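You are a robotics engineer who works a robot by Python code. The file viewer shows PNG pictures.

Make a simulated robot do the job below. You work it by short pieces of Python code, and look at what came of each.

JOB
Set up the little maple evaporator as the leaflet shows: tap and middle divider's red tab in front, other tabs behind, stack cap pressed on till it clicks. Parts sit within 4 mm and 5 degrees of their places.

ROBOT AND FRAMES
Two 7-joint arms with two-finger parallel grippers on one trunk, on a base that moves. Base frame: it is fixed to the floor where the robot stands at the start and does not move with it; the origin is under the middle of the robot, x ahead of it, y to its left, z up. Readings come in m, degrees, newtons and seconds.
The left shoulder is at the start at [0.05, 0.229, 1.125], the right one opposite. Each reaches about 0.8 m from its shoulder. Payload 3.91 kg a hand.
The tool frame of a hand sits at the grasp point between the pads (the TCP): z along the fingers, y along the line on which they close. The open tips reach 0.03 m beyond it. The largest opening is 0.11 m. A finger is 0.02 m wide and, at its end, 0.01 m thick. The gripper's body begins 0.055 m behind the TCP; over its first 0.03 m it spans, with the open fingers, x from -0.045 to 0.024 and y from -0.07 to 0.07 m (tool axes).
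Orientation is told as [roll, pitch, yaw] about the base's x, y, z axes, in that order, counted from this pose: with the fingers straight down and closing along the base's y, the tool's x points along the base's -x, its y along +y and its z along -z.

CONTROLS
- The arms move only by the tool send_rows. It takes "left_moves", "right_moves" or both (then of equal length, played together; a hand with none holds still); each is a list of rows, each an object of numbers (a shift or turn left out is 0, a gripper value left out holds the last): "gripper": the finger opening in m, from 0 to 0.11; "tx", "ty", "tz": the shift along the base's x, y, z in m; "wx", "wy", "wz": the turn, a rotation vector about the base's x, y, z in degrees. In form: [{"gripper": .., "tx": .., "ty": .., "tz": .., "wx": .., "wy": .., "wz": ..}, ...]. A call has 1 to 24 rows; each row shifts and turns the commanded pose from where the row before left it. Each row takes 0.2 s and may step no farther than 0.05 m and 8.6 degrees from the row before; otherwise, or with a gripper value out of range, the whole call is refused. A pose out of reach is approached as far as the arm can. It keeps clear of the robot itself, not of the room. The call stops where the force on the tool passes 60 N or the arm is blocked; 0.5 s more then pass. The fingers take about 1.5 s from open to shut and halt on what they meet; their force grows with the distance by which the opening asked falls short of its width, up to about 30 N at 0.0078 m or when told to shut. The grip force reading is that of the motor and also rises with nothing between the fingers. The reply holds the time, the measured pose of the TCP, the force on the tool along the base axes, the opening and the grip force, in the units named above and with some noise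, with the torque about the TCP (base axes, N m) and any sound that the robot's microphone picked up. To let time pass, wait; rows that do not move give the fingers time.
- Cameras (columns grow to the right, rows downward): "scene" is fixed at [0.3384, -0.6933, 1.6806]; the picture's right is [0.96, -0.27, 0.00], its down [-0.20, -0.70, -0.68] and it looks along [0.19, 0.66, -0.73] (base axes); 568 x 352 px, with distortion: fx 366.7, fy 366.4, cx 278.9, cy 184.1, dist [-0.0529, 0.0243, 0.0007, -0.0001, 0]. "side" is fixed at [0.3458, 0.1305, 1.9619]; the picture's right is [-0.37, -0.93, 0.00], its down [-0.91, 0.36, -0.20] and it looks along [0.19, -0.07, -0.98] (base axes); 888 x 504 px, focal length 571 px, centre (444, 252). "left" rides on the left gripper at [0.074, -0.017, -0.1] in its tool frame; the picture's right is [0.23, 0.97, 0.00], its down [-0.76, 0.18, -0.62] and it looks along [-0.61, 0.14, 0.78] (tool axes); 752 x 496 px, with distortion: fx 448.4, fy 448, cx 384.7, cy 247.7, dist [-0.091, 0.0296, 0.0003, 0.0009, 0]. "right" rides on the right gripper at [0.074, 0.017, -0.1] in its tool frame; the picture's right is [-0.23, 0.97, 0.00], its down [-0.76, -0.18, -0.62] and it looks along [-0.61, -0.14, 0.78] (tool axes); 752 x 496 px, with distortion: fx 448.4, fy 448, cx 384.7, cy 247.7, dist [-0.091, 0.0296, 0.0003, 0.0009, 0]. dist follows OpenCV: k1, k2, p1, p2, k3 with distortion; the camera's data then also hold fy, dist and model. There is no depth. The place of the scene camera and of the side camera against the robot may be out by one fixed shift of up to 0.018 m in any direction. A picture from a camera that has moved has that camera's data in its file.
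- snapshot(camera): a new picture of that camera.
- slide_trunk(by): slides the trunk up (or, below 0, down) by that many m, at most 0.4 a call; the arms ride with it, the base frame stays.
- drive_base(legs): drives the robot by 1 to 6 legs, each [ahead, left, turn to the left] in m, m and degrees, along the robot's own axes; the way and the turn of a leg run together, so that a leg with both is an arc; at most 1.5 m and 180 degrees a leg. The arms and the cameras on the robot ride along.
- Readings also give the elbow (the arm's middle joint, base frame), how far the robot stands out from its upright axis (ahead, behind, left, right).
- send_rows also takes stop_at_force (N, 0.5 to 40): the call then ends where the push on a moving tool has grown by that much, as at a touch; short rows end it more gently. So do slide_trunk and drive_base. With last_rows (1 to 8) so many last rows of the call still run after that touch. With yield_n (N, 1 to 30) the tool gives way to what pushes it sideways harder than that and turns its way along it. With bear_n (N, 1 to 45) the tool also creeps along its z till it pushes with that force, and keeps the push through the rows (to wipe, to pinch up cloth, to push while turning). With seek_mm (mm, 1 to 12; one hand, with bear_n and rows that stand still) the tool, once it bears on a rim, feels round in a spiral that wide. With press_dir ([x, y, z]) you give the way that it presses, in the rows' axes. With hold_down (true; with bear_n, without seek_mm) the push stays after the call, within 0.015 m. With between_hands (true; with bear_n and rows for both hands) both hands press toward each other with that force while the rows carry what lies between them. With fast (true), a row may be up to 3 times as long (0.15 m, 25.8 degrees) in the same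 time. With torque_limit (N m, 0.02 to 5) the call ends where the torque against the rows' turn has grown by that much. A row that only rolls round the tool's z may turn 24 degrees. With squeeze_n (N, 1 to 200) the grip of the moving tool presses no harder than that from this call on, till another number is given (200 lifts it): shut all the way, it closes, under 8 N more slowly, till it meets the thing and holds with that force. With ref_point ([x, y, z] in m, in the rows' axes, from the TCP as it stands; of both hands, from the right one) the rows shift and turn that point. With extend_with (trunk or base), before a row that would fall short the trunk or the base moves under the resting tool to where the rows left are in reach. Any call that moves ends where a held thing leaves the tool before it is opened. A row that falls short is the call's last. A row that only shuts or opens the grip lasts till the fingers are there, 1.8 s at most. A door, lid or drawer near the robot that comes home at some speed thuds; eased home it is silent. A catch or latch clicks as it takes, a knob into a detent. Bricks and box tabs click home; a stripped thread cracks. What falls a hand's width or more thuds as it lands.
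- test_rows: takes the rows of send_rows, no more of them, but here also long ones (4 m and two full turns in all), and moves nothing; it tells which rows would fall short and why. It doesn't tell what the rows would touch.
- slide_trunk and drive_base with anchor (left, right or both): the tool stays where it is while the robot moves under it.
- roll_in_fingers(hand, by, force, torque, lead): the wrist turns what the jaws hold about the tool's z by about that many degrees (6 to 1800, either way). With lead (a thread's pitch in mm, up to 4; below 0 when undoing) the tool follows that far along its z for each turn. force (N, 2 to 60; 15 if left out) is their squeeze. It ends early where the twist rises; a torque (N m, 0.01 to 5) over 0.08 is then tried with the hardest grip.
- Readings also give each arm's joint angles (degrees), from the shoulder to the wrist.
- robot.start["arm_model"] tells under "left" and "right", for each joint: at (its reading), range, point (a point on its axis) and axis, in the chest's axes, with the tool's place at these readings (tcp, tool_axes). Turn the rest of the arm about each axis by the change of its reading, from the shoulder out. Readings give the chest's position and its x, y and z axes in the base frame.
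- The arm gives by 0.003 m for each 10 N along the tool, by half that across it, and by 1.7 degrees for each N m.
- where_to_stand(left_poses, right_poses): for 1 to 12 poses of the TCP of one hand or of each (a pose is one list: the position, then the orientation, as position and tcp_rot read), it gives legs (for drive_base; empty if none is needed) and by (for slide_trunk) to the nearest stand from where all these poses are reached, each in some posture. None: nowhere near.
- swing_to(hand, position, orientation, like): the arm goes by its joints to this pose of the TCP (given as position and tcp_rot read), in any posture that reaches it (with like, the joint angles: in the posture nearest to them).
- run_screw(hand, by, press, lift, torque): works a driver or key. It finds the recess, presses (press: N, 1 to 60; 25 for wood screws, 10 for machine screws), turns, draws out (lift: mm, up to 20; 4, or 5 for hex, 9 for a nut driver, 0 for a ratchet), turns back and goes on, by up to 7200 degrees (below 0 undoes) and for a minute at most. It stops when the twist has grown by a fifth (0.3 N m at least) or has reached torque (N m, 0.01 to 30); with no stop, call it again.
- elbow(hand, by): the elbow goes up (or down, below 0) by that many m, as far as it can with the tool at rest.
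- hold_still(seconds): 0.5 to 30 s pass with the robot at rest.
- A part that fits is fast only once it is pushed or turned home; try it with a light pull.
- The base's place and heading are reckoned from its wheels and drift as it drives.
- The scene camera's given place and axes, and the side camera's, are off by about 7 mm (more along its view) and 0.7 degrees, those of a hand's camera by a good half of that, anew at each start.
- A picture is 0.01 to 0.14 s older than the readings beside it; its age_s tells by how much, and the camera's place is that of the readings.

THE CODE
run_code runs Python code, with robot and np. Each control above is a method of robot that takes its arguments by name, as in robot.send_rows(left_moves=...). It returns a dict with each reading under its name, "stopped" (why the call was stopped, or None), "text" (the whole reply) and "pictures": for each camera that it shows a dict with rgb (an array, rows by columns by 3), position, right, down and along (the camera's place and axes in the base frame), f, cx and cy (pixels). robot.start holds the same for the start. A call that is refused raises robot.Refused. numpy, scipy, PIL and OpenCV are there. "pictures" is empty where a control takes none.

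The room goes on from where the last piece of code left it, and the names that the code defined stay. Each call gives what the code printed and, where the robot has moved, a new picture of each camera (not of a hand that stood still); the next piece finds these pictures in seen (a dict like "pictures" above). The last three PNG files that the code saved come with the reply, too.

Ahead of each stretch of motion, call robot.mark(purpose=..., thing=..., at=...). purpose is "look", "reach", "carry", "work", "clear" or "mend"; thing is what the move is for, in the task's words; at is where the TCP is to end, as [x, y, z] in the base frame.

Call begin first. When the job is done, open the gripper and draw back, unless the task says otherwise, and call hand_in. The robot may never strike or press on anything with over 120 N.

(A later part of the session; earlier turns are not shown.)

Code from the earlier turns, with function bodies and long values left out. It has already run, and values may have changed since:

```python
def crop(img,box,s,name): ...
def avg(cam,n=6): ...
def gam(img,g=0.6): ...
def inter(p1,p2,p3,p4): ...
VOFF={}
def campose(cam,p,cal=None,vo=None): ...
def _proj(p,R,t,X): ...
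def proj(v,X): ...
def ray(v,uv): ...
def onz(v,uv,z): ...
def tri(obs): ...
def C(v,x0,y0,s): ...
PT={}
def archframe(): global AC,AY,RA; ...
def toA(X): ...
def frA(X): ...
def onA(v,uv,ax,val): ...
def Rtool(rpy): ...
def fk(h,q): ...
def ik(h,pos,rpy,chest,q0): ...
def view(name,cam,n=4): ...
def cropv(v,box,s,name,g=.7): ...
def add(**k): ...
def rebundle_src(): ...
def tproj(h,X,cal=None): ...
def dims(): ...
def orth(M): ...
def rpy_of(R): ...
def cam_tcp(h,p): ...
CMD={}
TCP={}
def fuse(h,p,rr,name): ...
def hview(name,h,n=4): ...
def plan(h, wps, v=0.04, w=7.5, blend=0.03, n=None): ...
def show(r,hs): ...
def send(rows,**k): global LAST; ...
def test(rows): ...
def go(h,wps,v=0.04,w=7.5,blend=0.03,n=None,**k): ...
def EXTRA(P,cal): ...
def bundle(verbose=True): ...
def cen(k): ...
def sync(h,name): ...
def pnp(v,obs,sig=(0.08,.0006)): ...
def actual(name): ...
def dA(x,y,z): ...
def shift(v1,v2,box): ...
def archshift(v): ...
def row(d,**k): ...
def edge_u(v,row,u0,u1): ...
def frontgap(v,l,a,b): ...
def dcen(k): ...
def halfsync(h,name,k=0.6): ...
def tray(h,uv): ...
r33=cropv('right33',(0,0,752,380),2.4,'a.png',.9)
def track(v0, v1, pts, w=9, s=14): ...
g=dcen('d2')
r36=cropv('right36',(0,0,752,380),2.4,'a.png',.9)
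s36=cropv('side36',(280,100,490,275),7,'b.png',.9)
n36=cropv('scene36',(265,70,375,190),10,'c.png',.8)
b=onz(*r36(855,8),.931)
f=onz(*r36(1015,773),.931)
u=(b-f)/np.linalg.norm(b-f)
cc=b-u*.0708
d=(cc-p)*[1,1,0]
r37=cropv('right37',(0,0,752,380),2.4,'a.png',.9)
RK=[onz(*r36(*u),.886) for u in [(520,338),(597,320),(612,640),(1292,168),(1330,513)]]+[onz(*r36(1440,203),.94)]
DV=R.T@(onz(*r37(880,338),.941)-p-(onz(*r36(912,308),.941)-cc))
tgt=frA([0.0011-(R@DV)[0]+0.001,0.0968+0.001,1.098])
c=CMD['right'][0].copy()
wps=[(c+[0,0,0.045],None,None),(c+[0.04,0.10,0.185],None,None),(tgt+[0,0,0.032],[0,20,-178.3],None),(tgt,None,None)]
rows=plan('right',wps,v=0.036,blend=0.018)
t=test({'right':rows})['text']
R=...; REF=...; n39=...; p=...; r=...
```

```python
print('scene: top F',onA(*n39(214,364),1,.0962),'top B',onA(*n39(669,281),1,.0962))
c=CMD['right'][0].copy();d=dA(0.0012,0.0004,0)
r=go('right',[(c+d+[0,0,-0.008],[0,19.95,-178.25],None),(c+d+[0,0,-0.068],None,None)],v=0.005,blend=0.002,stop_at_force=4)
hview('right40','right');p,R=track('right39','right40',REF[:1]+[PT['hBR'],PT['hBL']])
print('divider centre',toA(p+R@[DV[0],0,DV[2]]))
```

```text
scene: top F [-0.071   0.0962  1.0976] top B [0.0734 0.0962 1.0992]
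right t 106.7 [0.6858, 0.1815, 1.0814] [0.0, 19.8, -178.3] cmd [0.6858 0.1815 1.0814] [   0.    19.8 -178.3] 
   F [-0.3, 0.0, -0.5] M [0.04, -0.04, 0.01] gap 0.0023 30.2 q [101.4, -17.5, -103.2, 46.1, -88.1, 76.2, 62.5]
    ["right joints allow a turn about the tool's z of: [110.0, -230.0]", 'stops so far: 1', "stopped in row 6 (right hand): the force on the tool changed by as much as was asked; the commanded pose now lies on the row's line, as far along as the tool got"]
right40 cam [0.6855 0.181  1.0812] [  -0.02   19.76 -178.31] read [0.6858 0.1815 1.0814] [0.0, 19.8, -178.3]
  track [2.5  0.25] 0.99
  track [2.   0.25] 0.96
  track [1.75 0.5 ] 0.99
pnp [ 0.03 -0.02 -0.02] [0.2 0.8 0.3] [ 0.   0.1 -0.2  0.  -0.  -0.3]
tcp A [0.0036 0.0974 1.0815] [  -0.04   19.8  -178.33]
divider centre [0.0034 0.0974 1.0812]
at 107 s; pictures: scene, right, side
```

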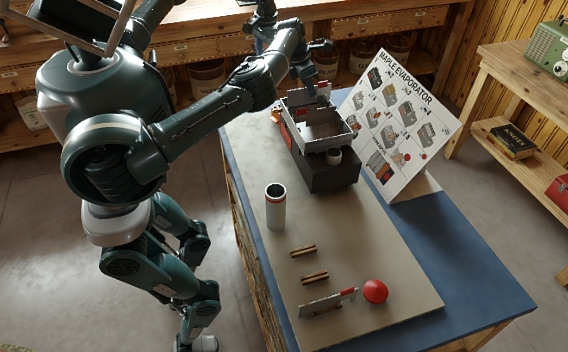

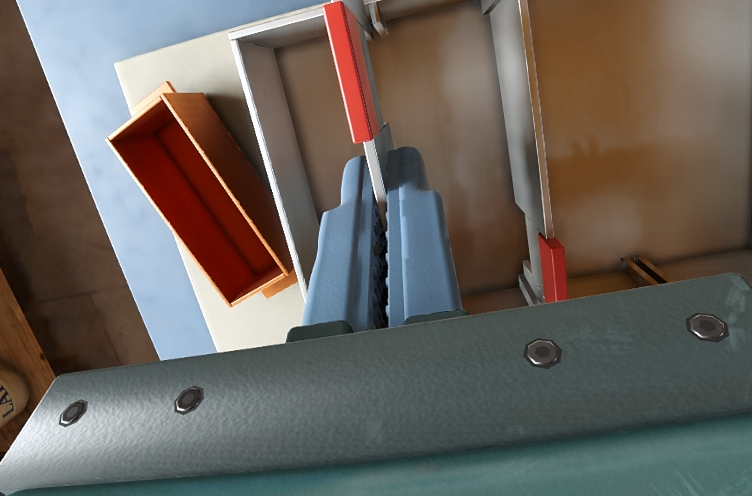

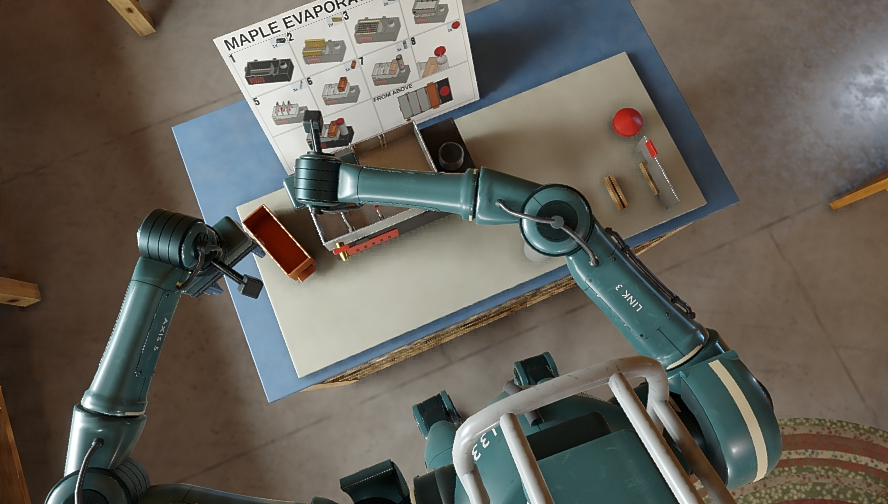

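```python
r=send({'right':[row(dA(-.0012,-.0002,.0006)),row(dA(-.0013,-.0002,0))]})
hview('right41','right');p,R=track('right40','right41',REF[:1]+[PT['hBR'],PT['hBL']])
e=toA(p+R@[DV[0],0,DV[2]]);print('divider centre',e)
if abs(e[0]-0.0008)<0.0009:
    c=CMD['right'][0].copy()
    r=go('right',[(c+[0,0,-0.052],None,None)],v=0.005,blend=0.002,stop_at_force=4)
    hview('right42','right');p,R=track('right41','right42',REF[:1]+[PT['hBR'],PT['hBL']]);print('divider centre',toA(p+R@[DV[0],0,DV[2]]))
```

```text
right t 107.4 [0.6829, 0.1791, 1.0822] [0.0, 19.8, -178.3] cmd [0.6833 0.181  1.082 ] [   0.    19.8 -178.3] 
   F [-0.3, 0.4, -1.1] M [-0.03, 0.02, 0.0] gap 0.0023 30.2 q [101.8, -16.6, -103.2, 48.0, -88.2, 76.2, 63.5]
    ["right joints allow a turn about the tool's z of: [110.0, -230.0]", 'stops so far: 1']
right41 cam [0.6838 0.1795 1.0818] [   0.01   19.82 -178.41] read [0.6829 0.1791 1.0822] [0.0, 19.8, -178.3]
  track [ 3.25 -1.  ] 0.9
  track [ 2.   -0.75] 0.99
  track [ 2. -1.] 0.99
pnp [0.03 0.01 0.01] [-0.2  1.   0.5] [-0.1 -0.   0.  -0.  -0.   0.2]
tcp A [0.0009 0.0958 1.0825] [  -0.02   19.8  -178.35]
divider centre [0.0007 0.0958 1.0822]
right t 110.5 [0.6819, 0.1813, 1.0365] [0.0, 19.7, -178.4] cmd [0.6819 0.1813 1.0365] [   0.    19.7 -178.4] 
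   F [0.2, -0.1, -0.1] M [0.0, 0.09, 0.0] gap 0.0023 29.8 q [97.2, -17.1, -106.0, 48.0, -90.6, 72.4, 65.2]
    ["right joints allow a turn about the tool's z of: [100.0, -230.0]", 'stops so far: 1', "stopped in row 13 (right hand): the force on the tool changed by as much as was asked; the commanded pose now lies on the row's line, as far along as the tool got"]
right42 cam [0.6831 0.1806 1.0359] [  -0.03   19.77 -178.4 ] read [0.6819 0.1813 1.0365] [0.0, 19.7, -178.4]
  track [3.25 0.5 ] 0.87
  track [1.5  0.25] 0.94
  track [1. 0.] 0.98
pnp [-0.02  0.    0.02] [0.3 0.8 0.2] [-0.3 -0.   0.  -0.1  0.4  0.1]
tcp A [0.0005 0.0972 1.0363] [   0.01   19.74 -178.37]
divider centre [0.0003 0.0972 1.036 ]
at 110 s; pictures: scene, right, side
```

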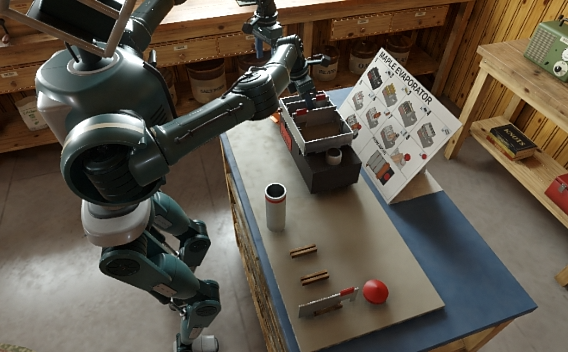

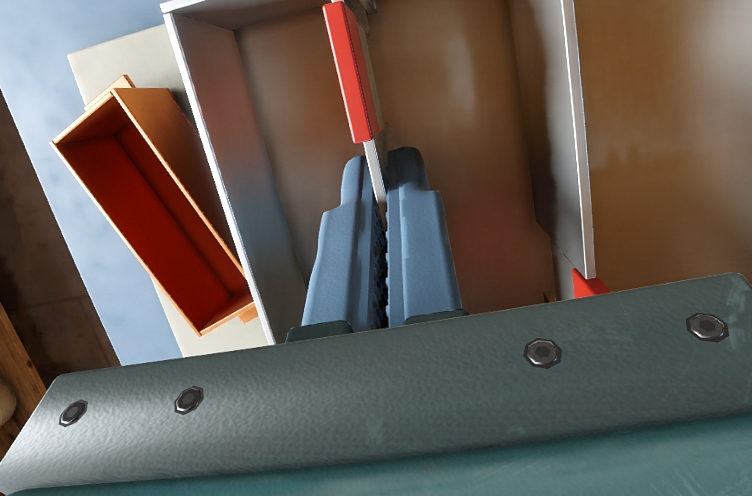

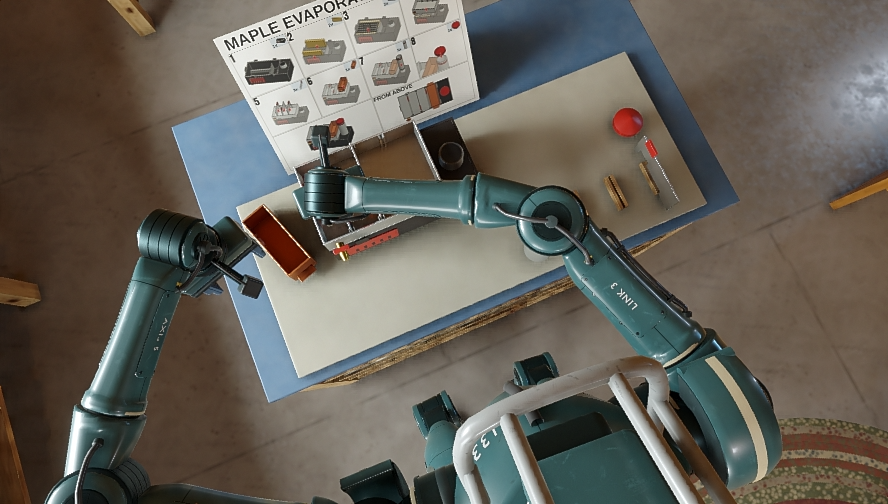

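```python
robot.mark(purpose='clear',thing='left divider',at=[0.68,0.18,1.10])
r=send({'right':[{'tz':-0.0007},{'gripper':0.018}]})
g=dcen('d3');c=CMD['right'][0].copy()
robot.mark(purpose='reach',thing='right divider',at=[g[0],g[1],0.933])
wps=[(c+[-0.004,0,0.072],None,None),([0.585,-0.17,1.09],None,0.021),([g[0],g[1],1.02],[0,20,-178.4],0.021),([g[0],g[1],0.985],None,None)]
rows=plan('right',wps,blend=0.028);print(len(rows),test({'right':rows})['text'])
r=send({'right':rows})
hview('right43','right');view('side43','side');view('scene43','scene')
r43=cropv('right43',(0,0,752,380),2.4,'a.png',.9)
```

```text
right t 111.1 [0.6828, 0.1802, 1.0357] [0.0, 19.7, -178.2] cmd [0.6819 0.1813 1.0358] [   0.    19.7 -178.4] 
   F [0.4, 0.2, -0.2] M [0.01, 0.01, 0.02] gap 0.0183 0.1 q [97.1, -17.0, -106.1, 48.2, -90.7, 72.2, 65.1]
    ["right joints allow a turn about the tool's z of: [100.0, -230.0]", 'stops so far: 1']
21 every row is in reach
right t 115.8 [0.5408, -0.3991, 0.9826] [-0.1, 20.0, -178.2] cmd [ 0.5392 -0.3982  0.985 ] [   0.    20.  -178.4] 
   F [0.9, -0.4, 0.6] M [0.0, 0.01, -0.03] gap 0.0211 0.1 q [103.3, 89.7, -114.9, 111.8, -102.1, 60.5, 23.2]
    ["right joints allow a turn about the tool's z of: [140.0, -190.0]", 'stops so far: 1']
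right43 cam [ 0.5416 -0.4005  0.9824] [  -0.18   20.15 -178.19] read [ 0.5408 -0.3991  0.9826] [-0.1, 20.0, -178.2]
at 116 s; pictures: scene, right, side, a.png
```

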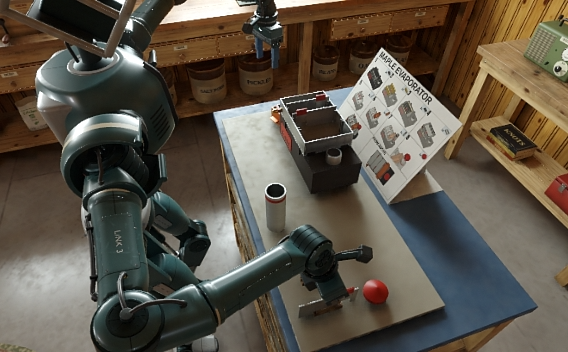

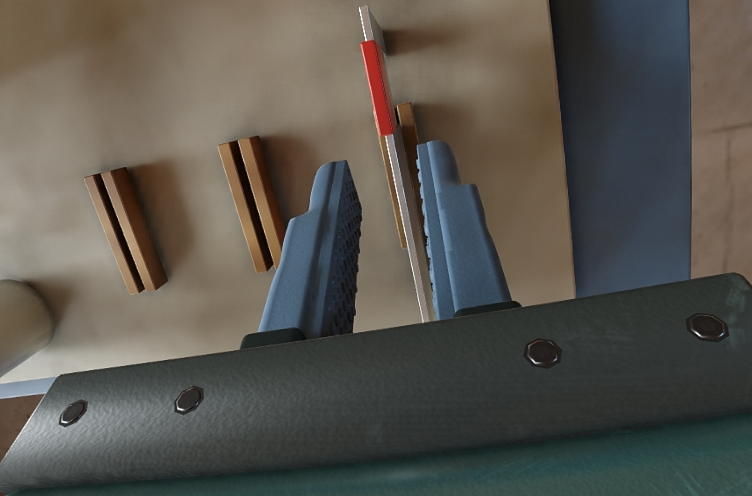

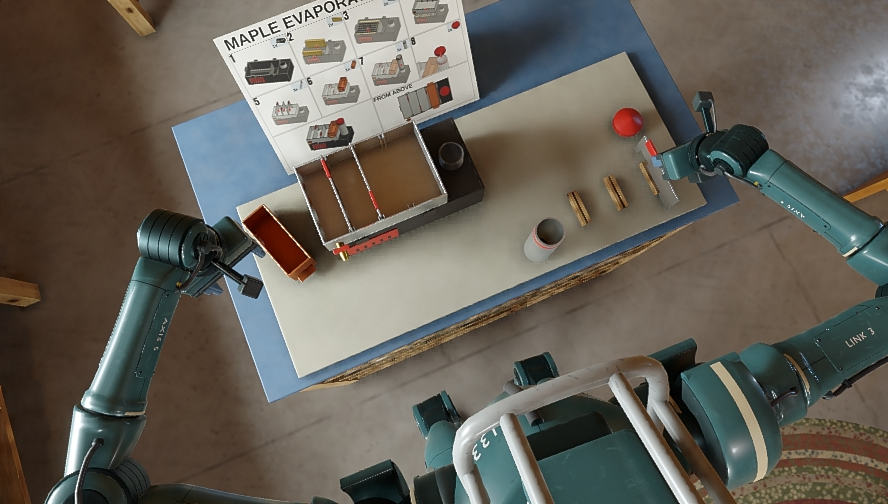

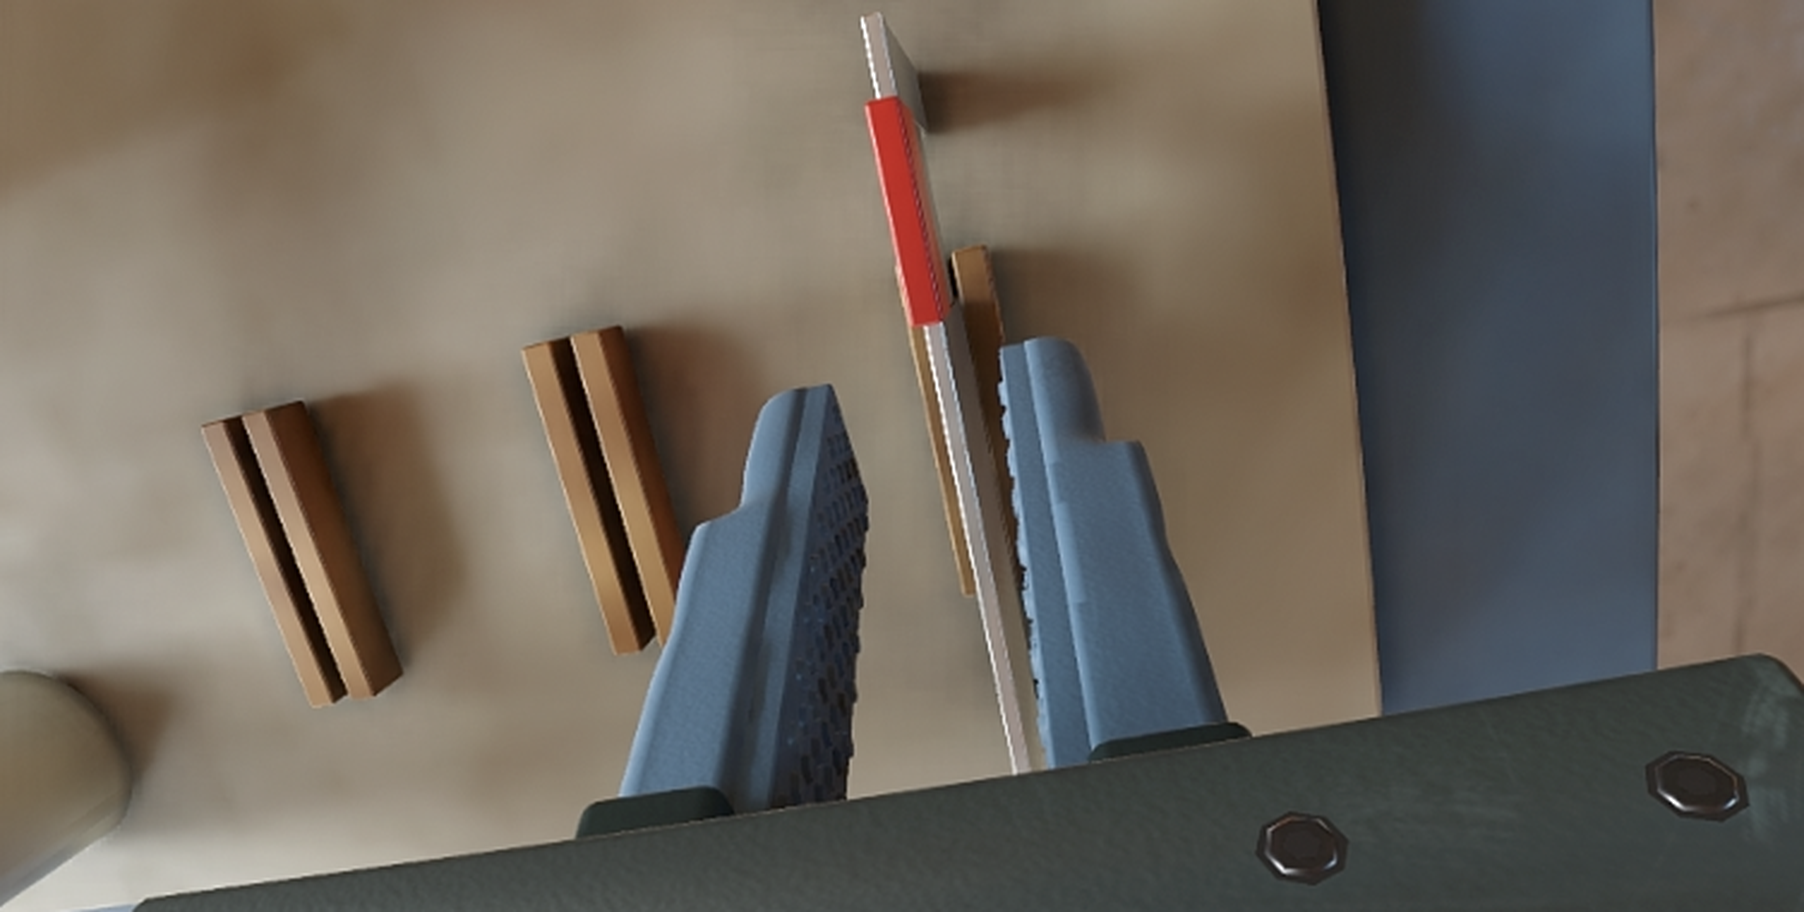

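```python
p,R=TCP['right43'];b=onz(*r43(870,13),.931);f=onz(*r43(1022,772),.931);u=(b-f)/np.linalg.norm(b-f);cc=b-u*.0708
print(b,f,np.degrees(np.arctan2(u[1],u[0])),'centre rel tcp',cc-p,onz(*r43(926,323),.941)-cc)
c=CMD['right'][0].copy();d=(cc-p)*[1,1,0]+[0,-0.0004,0]
r=go('right',[(c+d+[0,0,-.02],[0,20,-178.65],None),(c+d+[0,0,0.932-p[2]],None,0.016)],v=0.018,blend=0.005)
hview('right44','right');r44=cropv('right44',(0,0,752,380),2.4,'a.png',.9)
```

```text
[ 0.609  -0.3989  0.931 ] [ 0.4854 -0.4024  0.931 ] 1.6464165995195723 centre rel tcp [-0.0029 -0.0011 -0.0515] [0.0265 0.0009 0.01  ]
right t 117.4 [0.5375, -0.4008, 0.9364] [0.0, 20.5, -178.2] cmd [ 0.5363 -0.3997  0.9345] [  -0.     20.   -178.65] 
   F [0.4, -0.6, -0.3] M [0.0, 0.01, 0.01] gap 0.0153 0.2 q [97.3, 88.0, -118.2, 110.0, -106.5, 51.5, 25.7]
    ["right joints allow a turn about the tool's z of: [140.0, -200.0]", 'stops so far: 1']
right44 cam [ 0.5373 -0.4022  0.9365] [  -0.03   20.42 -178.22] read [ 0.5375 -0.4008  0.9364] [0.0, 20.5, -178.2]
at 117 s; pictures: scene, right, side, a.png
```

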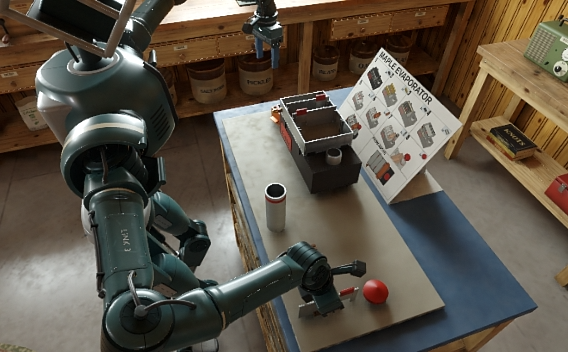

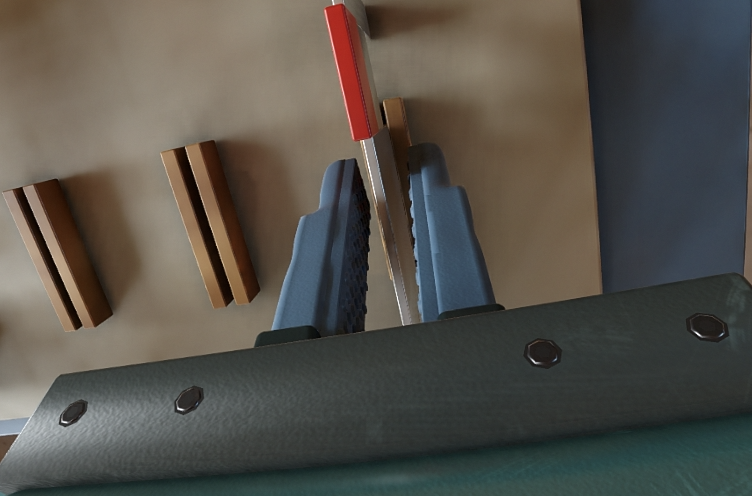

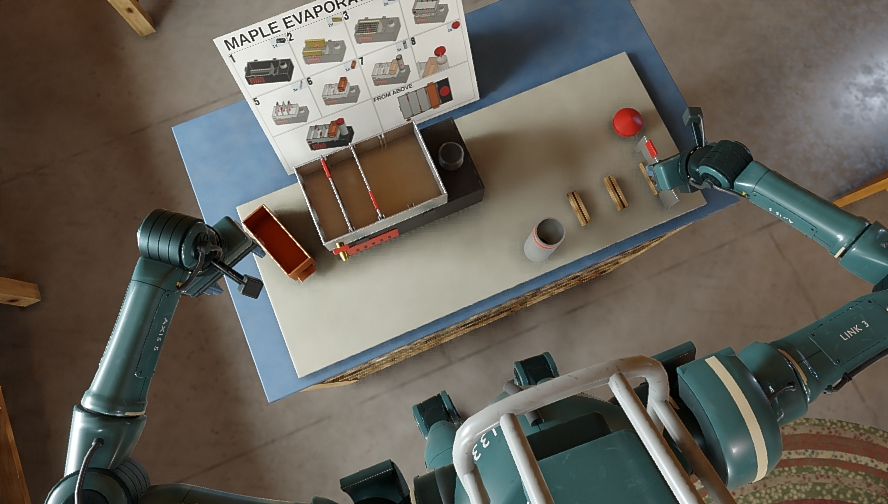

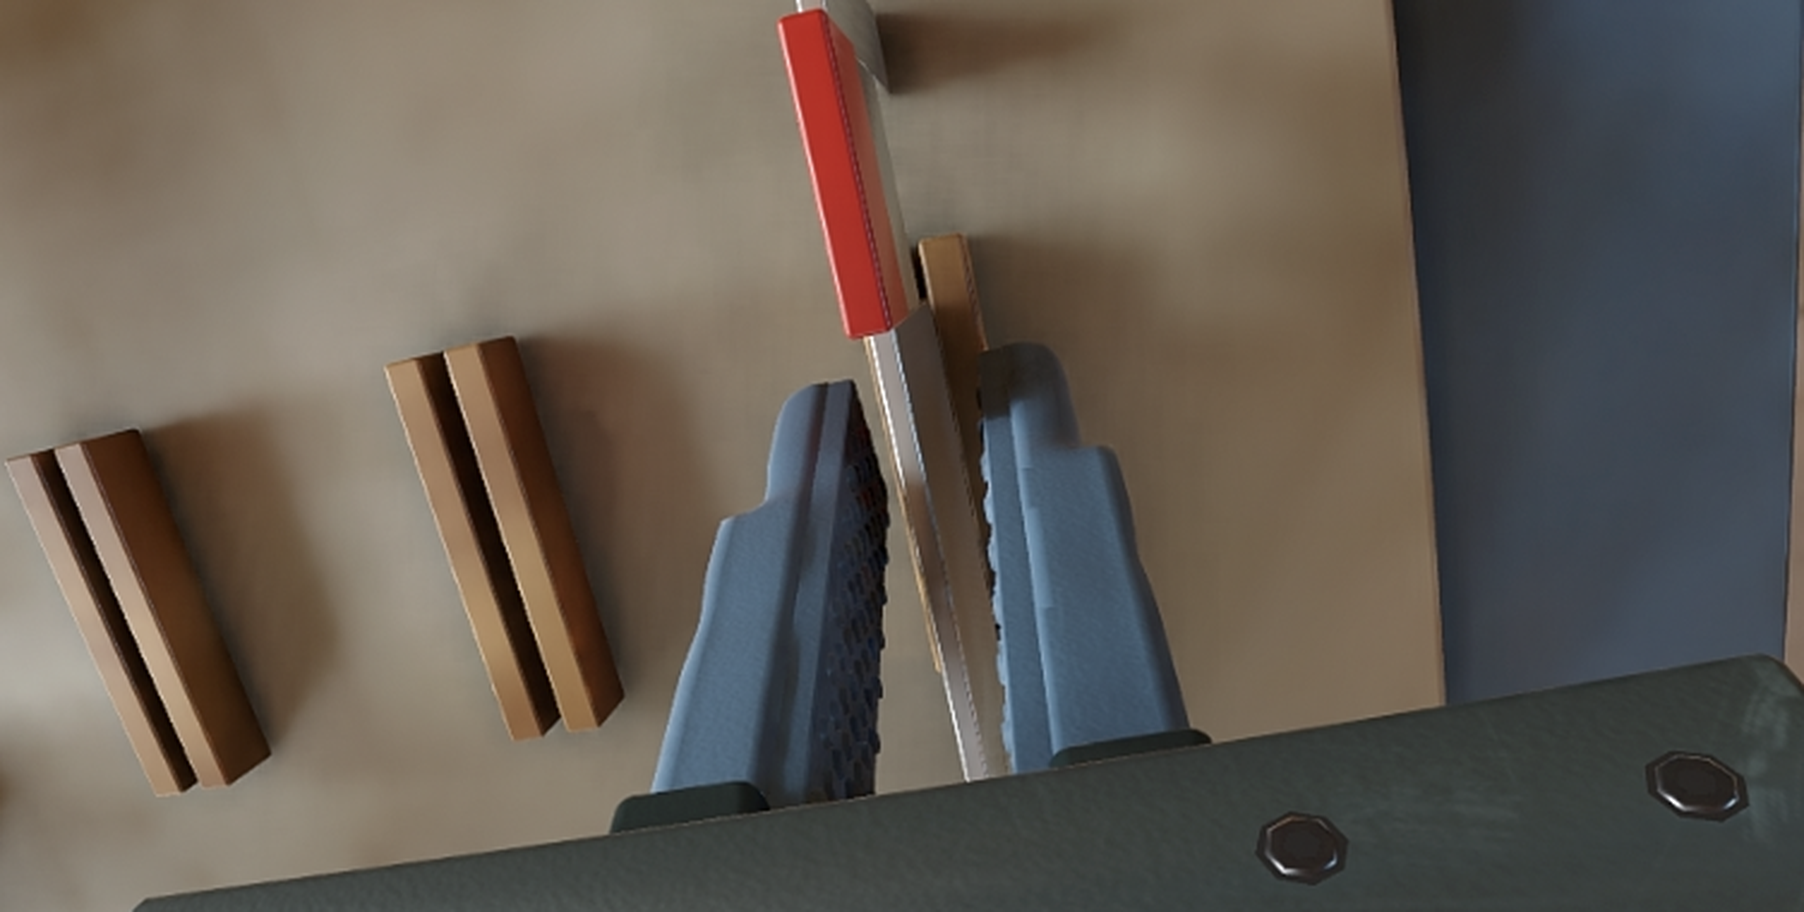

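```python
p,R=TCP['right44'];DV=R.T@(onz(*r44(868,335),.941)-p-[0.0266,0.0008,.01]);print(DV,R@DV)
r=send({'right':[{'gripper':0.0}]})
hview('right45','right')
tgt=frA([0.0007-(R@DV)[0],-0.011,1.094])
robot.mark(purpose='carry',thing='right divider',at=[tgt[0],tgt[1],1.04])
c=CMD['right'][0].copy()
wps=[(c+[0,0,0.045],None,None),(c+[0.06,0.17,0.17],None,None),(tgt+[0,0,0.026],[0,20.3,-178.45],None),(tgt,None,None)]
rows=plan('right',wps,v=0.036,blend=0.016);t=test({'right':rows})['text'];print(len(rows),t)
if t.startswith('every') and r['right_finger_gap']>.0015:
    r=send({'right':rows})
    hview('right46','right');view('side46','side');view('scene46','scene')
    r46=cropv('right46',(0,0,752,380),2.4,'a.png',.9)
    REF2=[onz(*r33(*u),1.020) for u in [(315,160)]]+[PT['matBL'],onz(*r33(1508,599),.9745)]
    p,R=track('right33','right46',REF2);print('divider centre',toA(p+R@[DV[0],0,DV[2]]))
```

```text
[-0.0019 -0.001   0.0051] [-0.      0.001  -0.0054]
right t 118.0 [0.5376, -0.4006, 0.9365] [0.0, 20.6, -178.1] cmd [ 0.5363 -0.3997  0.9345] [  -0.     20.   -178.65] 
   F [0.6, 0.1, 0.3] M [-0.02, 0.03, 0.01] gap 0.0027 29.3 q [97.3, 88.1, -118.2, 110.0, -106.4, 51.5, 25.7]
    ['left_mean force: [-0.22, 0.28, -0.07]', 'right_mean force: [-0.09, 0.18, 0.09]', "right joints allow a turn about the tool's z of: [140.0, -200.0]", 'stops so far: 1']
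right45 cam [ 0.5374 -0.4021  0.9367] [  -0.05   20.43 -178.23] read [ 0.5376 -0.4006  0.9365] [0.0, 20.6, -178.1]
20 every row is in reach
right t 122.4 [0.6889, 0.0738, 1.094] [0.1, 20.3, -178.2] cmd [0.6859 0.0736 1.094 ] [   0.     20.3  -178.45] 
   F [0.2, -0.5, -0.9] M [0.02, 0.0, 0.04] gap 0.0022 30.3 q [105.1, 4.4, -103.5, 71.9, -90.5, 74.6, 66.2]
    ["right joints allow a turn about the tool's z of: [100.0, -230.0]", 'stops so far: 1']
right46 cam [0.6899 0.0726 1.0922] [   0.05   20.46 -178.12] read [0.6889 0.0738 1.094 ] [0.1, 20.3, -178.2]
  track [2.5 0.5] 0.92
  track [2.75 1.25] 0.98
  track [1.  2.5] 0.8
pnp [ 0.09 -0.1   0.07] [0.6 0.3 0.1] [ 0.1  0.8 -0.6 -0.5  0.2 -0.8]
tcp A [ 0.005  -0.011   1.0932] [  -0.02   20.48 -178.13]
divider centre [ 0.005  -0.011   1.0878]
at 122 s; pictures: scene, right, side, a.png
```

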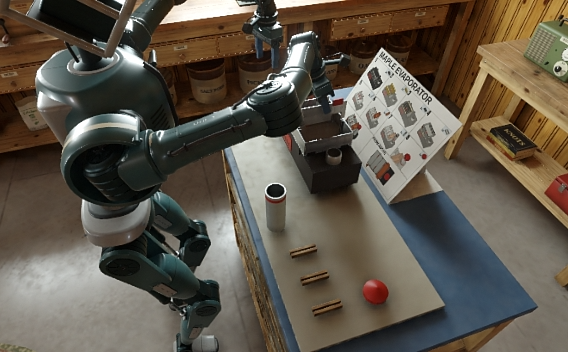

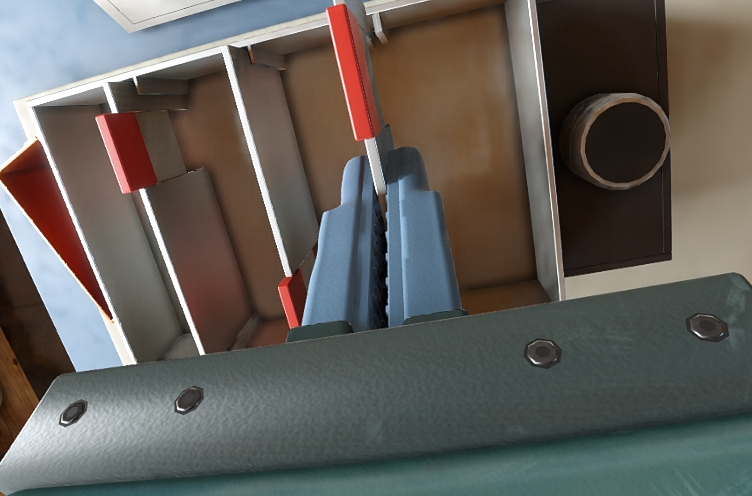

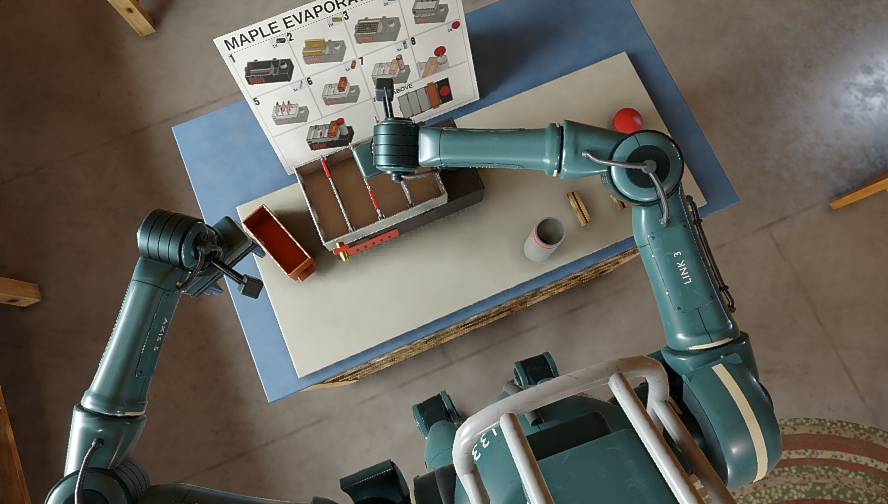

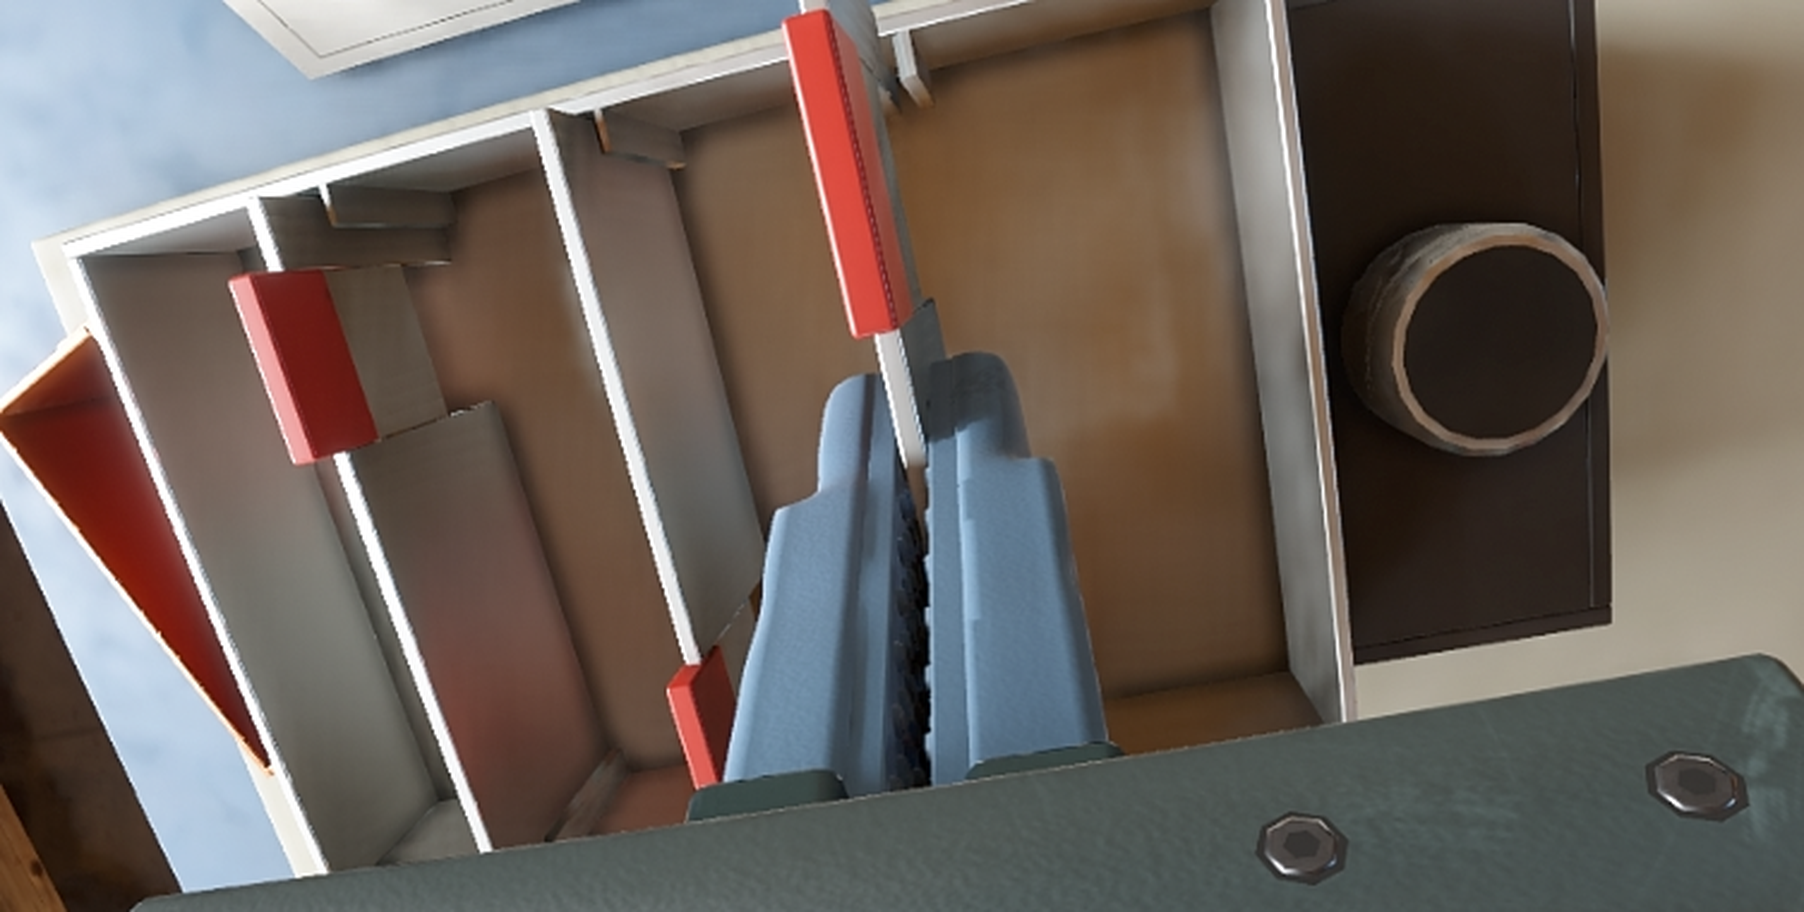

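```python
import inspect
robot.mark(purpose="carry",thing="right divider",at=[0.6855,0.0735,1.0415])
go('right',[(CMD['right'][0]+dA(-0.004,0,-0.002),None,None)],n=2)
hview('right47','right')
p,R=track('right46','right47',REF2)
print(toA(p+R@np.array([DV[0],0,DV[2]])))
r47=cropv('right47',(0,0,752,380),2.4,'a.png')
```

```text
right t 123.1 [0.6852, 0.0723, 1.0925] [0.0, 20.6, -178.2] cmd [0.6819 0.0735 1.092 ] [   0.     20.3  -178.45] 
   F [0.0, 0.2, -0.2] M [0.06, 0.02, 0.02] gap 0.0022 29.5 q [105.3, 5.1, -103.5, 73.5, -90.7, 74.5, 67.2]
    ["right joints allow a turn about the tool's z of: [100.0, -240.0]", 'stops so far: 1']
right47 cam [0.685  0.0717 1.0933] [   0.02   20.49 -178.28] read [0.6852 0.0723 1.0925] [0.0, 20.6, -178.2]
  track [0.25 0.75] 0.98
  track [0.25 0.  ] 0.99
  track [0.5  1.25] 0.99
pnp [ 0.02 -0.01  0.04] [ 0.5  0.2 -0.3] [ 0.  -0.  -0.   0.3 -0.  -0.2]
tcp A [ 0.0003 -0.0124  1.0926] [  -0.01   20.55 -178.21]
[ 0.0003 -0.0124  1.0872]
at 123 s; pictures: scene, right, side, a.png
```

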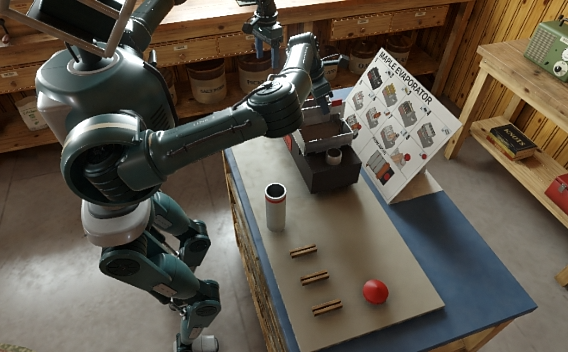

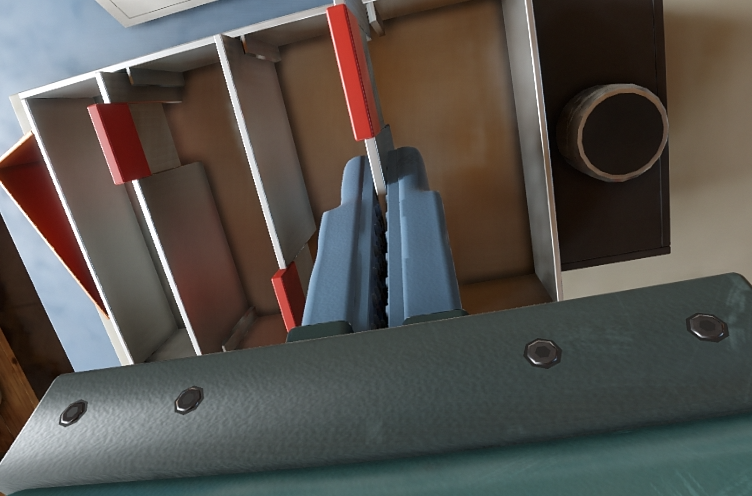

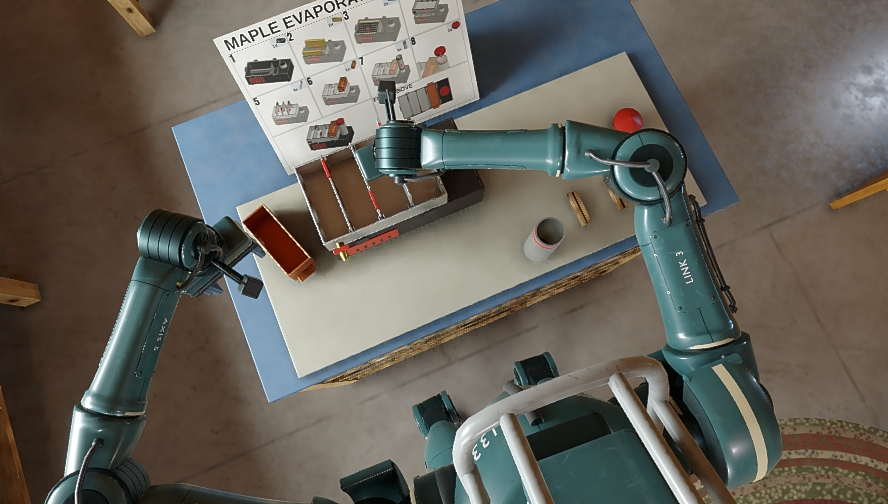

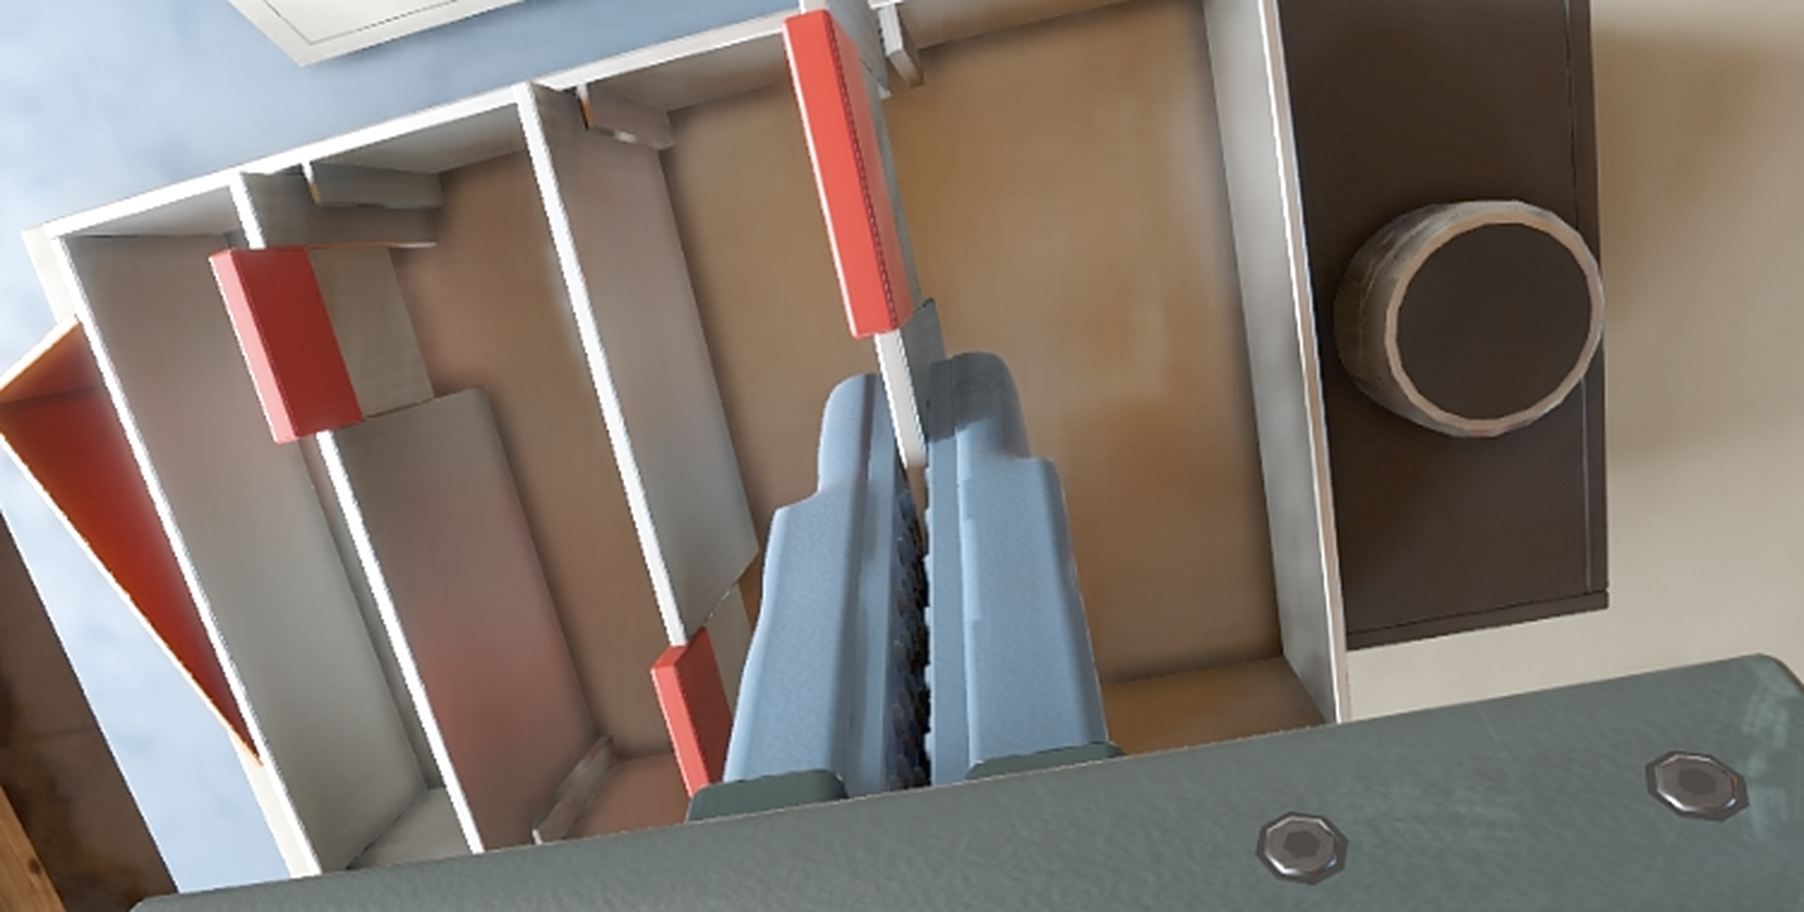

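```python
p0=CMD['right'][0].copy()
r=go('right',[(p0+dA(0.0005,0.0012,-0.004),None,None),(p0+dA(0.0005,0.0012,-0.0515),None,None)],v=0.004,blend=0.002,stop_at_force=4)
print(r['stopped'])
hview('right48','right')
r48=cropv('right48',(0,0,752,380),2.4,'a.png')
```

```text
right t 124.7 [0.6836, 0.0735, 1.0845] [0.0, 20.7, -178.1] cmd [0.6836 0.0735 1.0845] [   0.    20.7 -178.1] 
   F [-1.5, -0.2, -1.3] M [-0.01, -0.04, -0.01] gap 0.0022 29.7 q [104.6, 4.7, -103.9, 73.5, -91.6, 73.8, 67.8]
    ["right joints allow a turn about the tool's z of: [100.0, -240.0]", 'stops so far: 1', "stopped in row 6 (right hand): the force on the tool changed by as much as was asked; the commanded pose now lies on the row's line, as far along as the tool got"]
stopped in row 6 (right hand): the force on the tool changed by as much as was asked; the commanded pose now lies on the row's line, as far along as the tool got
right48 cam [0.6854 0.0724 1.0839] [   0.14   20.85 -178.13] read [0.6836 0.0735 1.0845] [0.0, 20.7, -178.1]
at 125 s; pictures: scene, right, side, a.png
```

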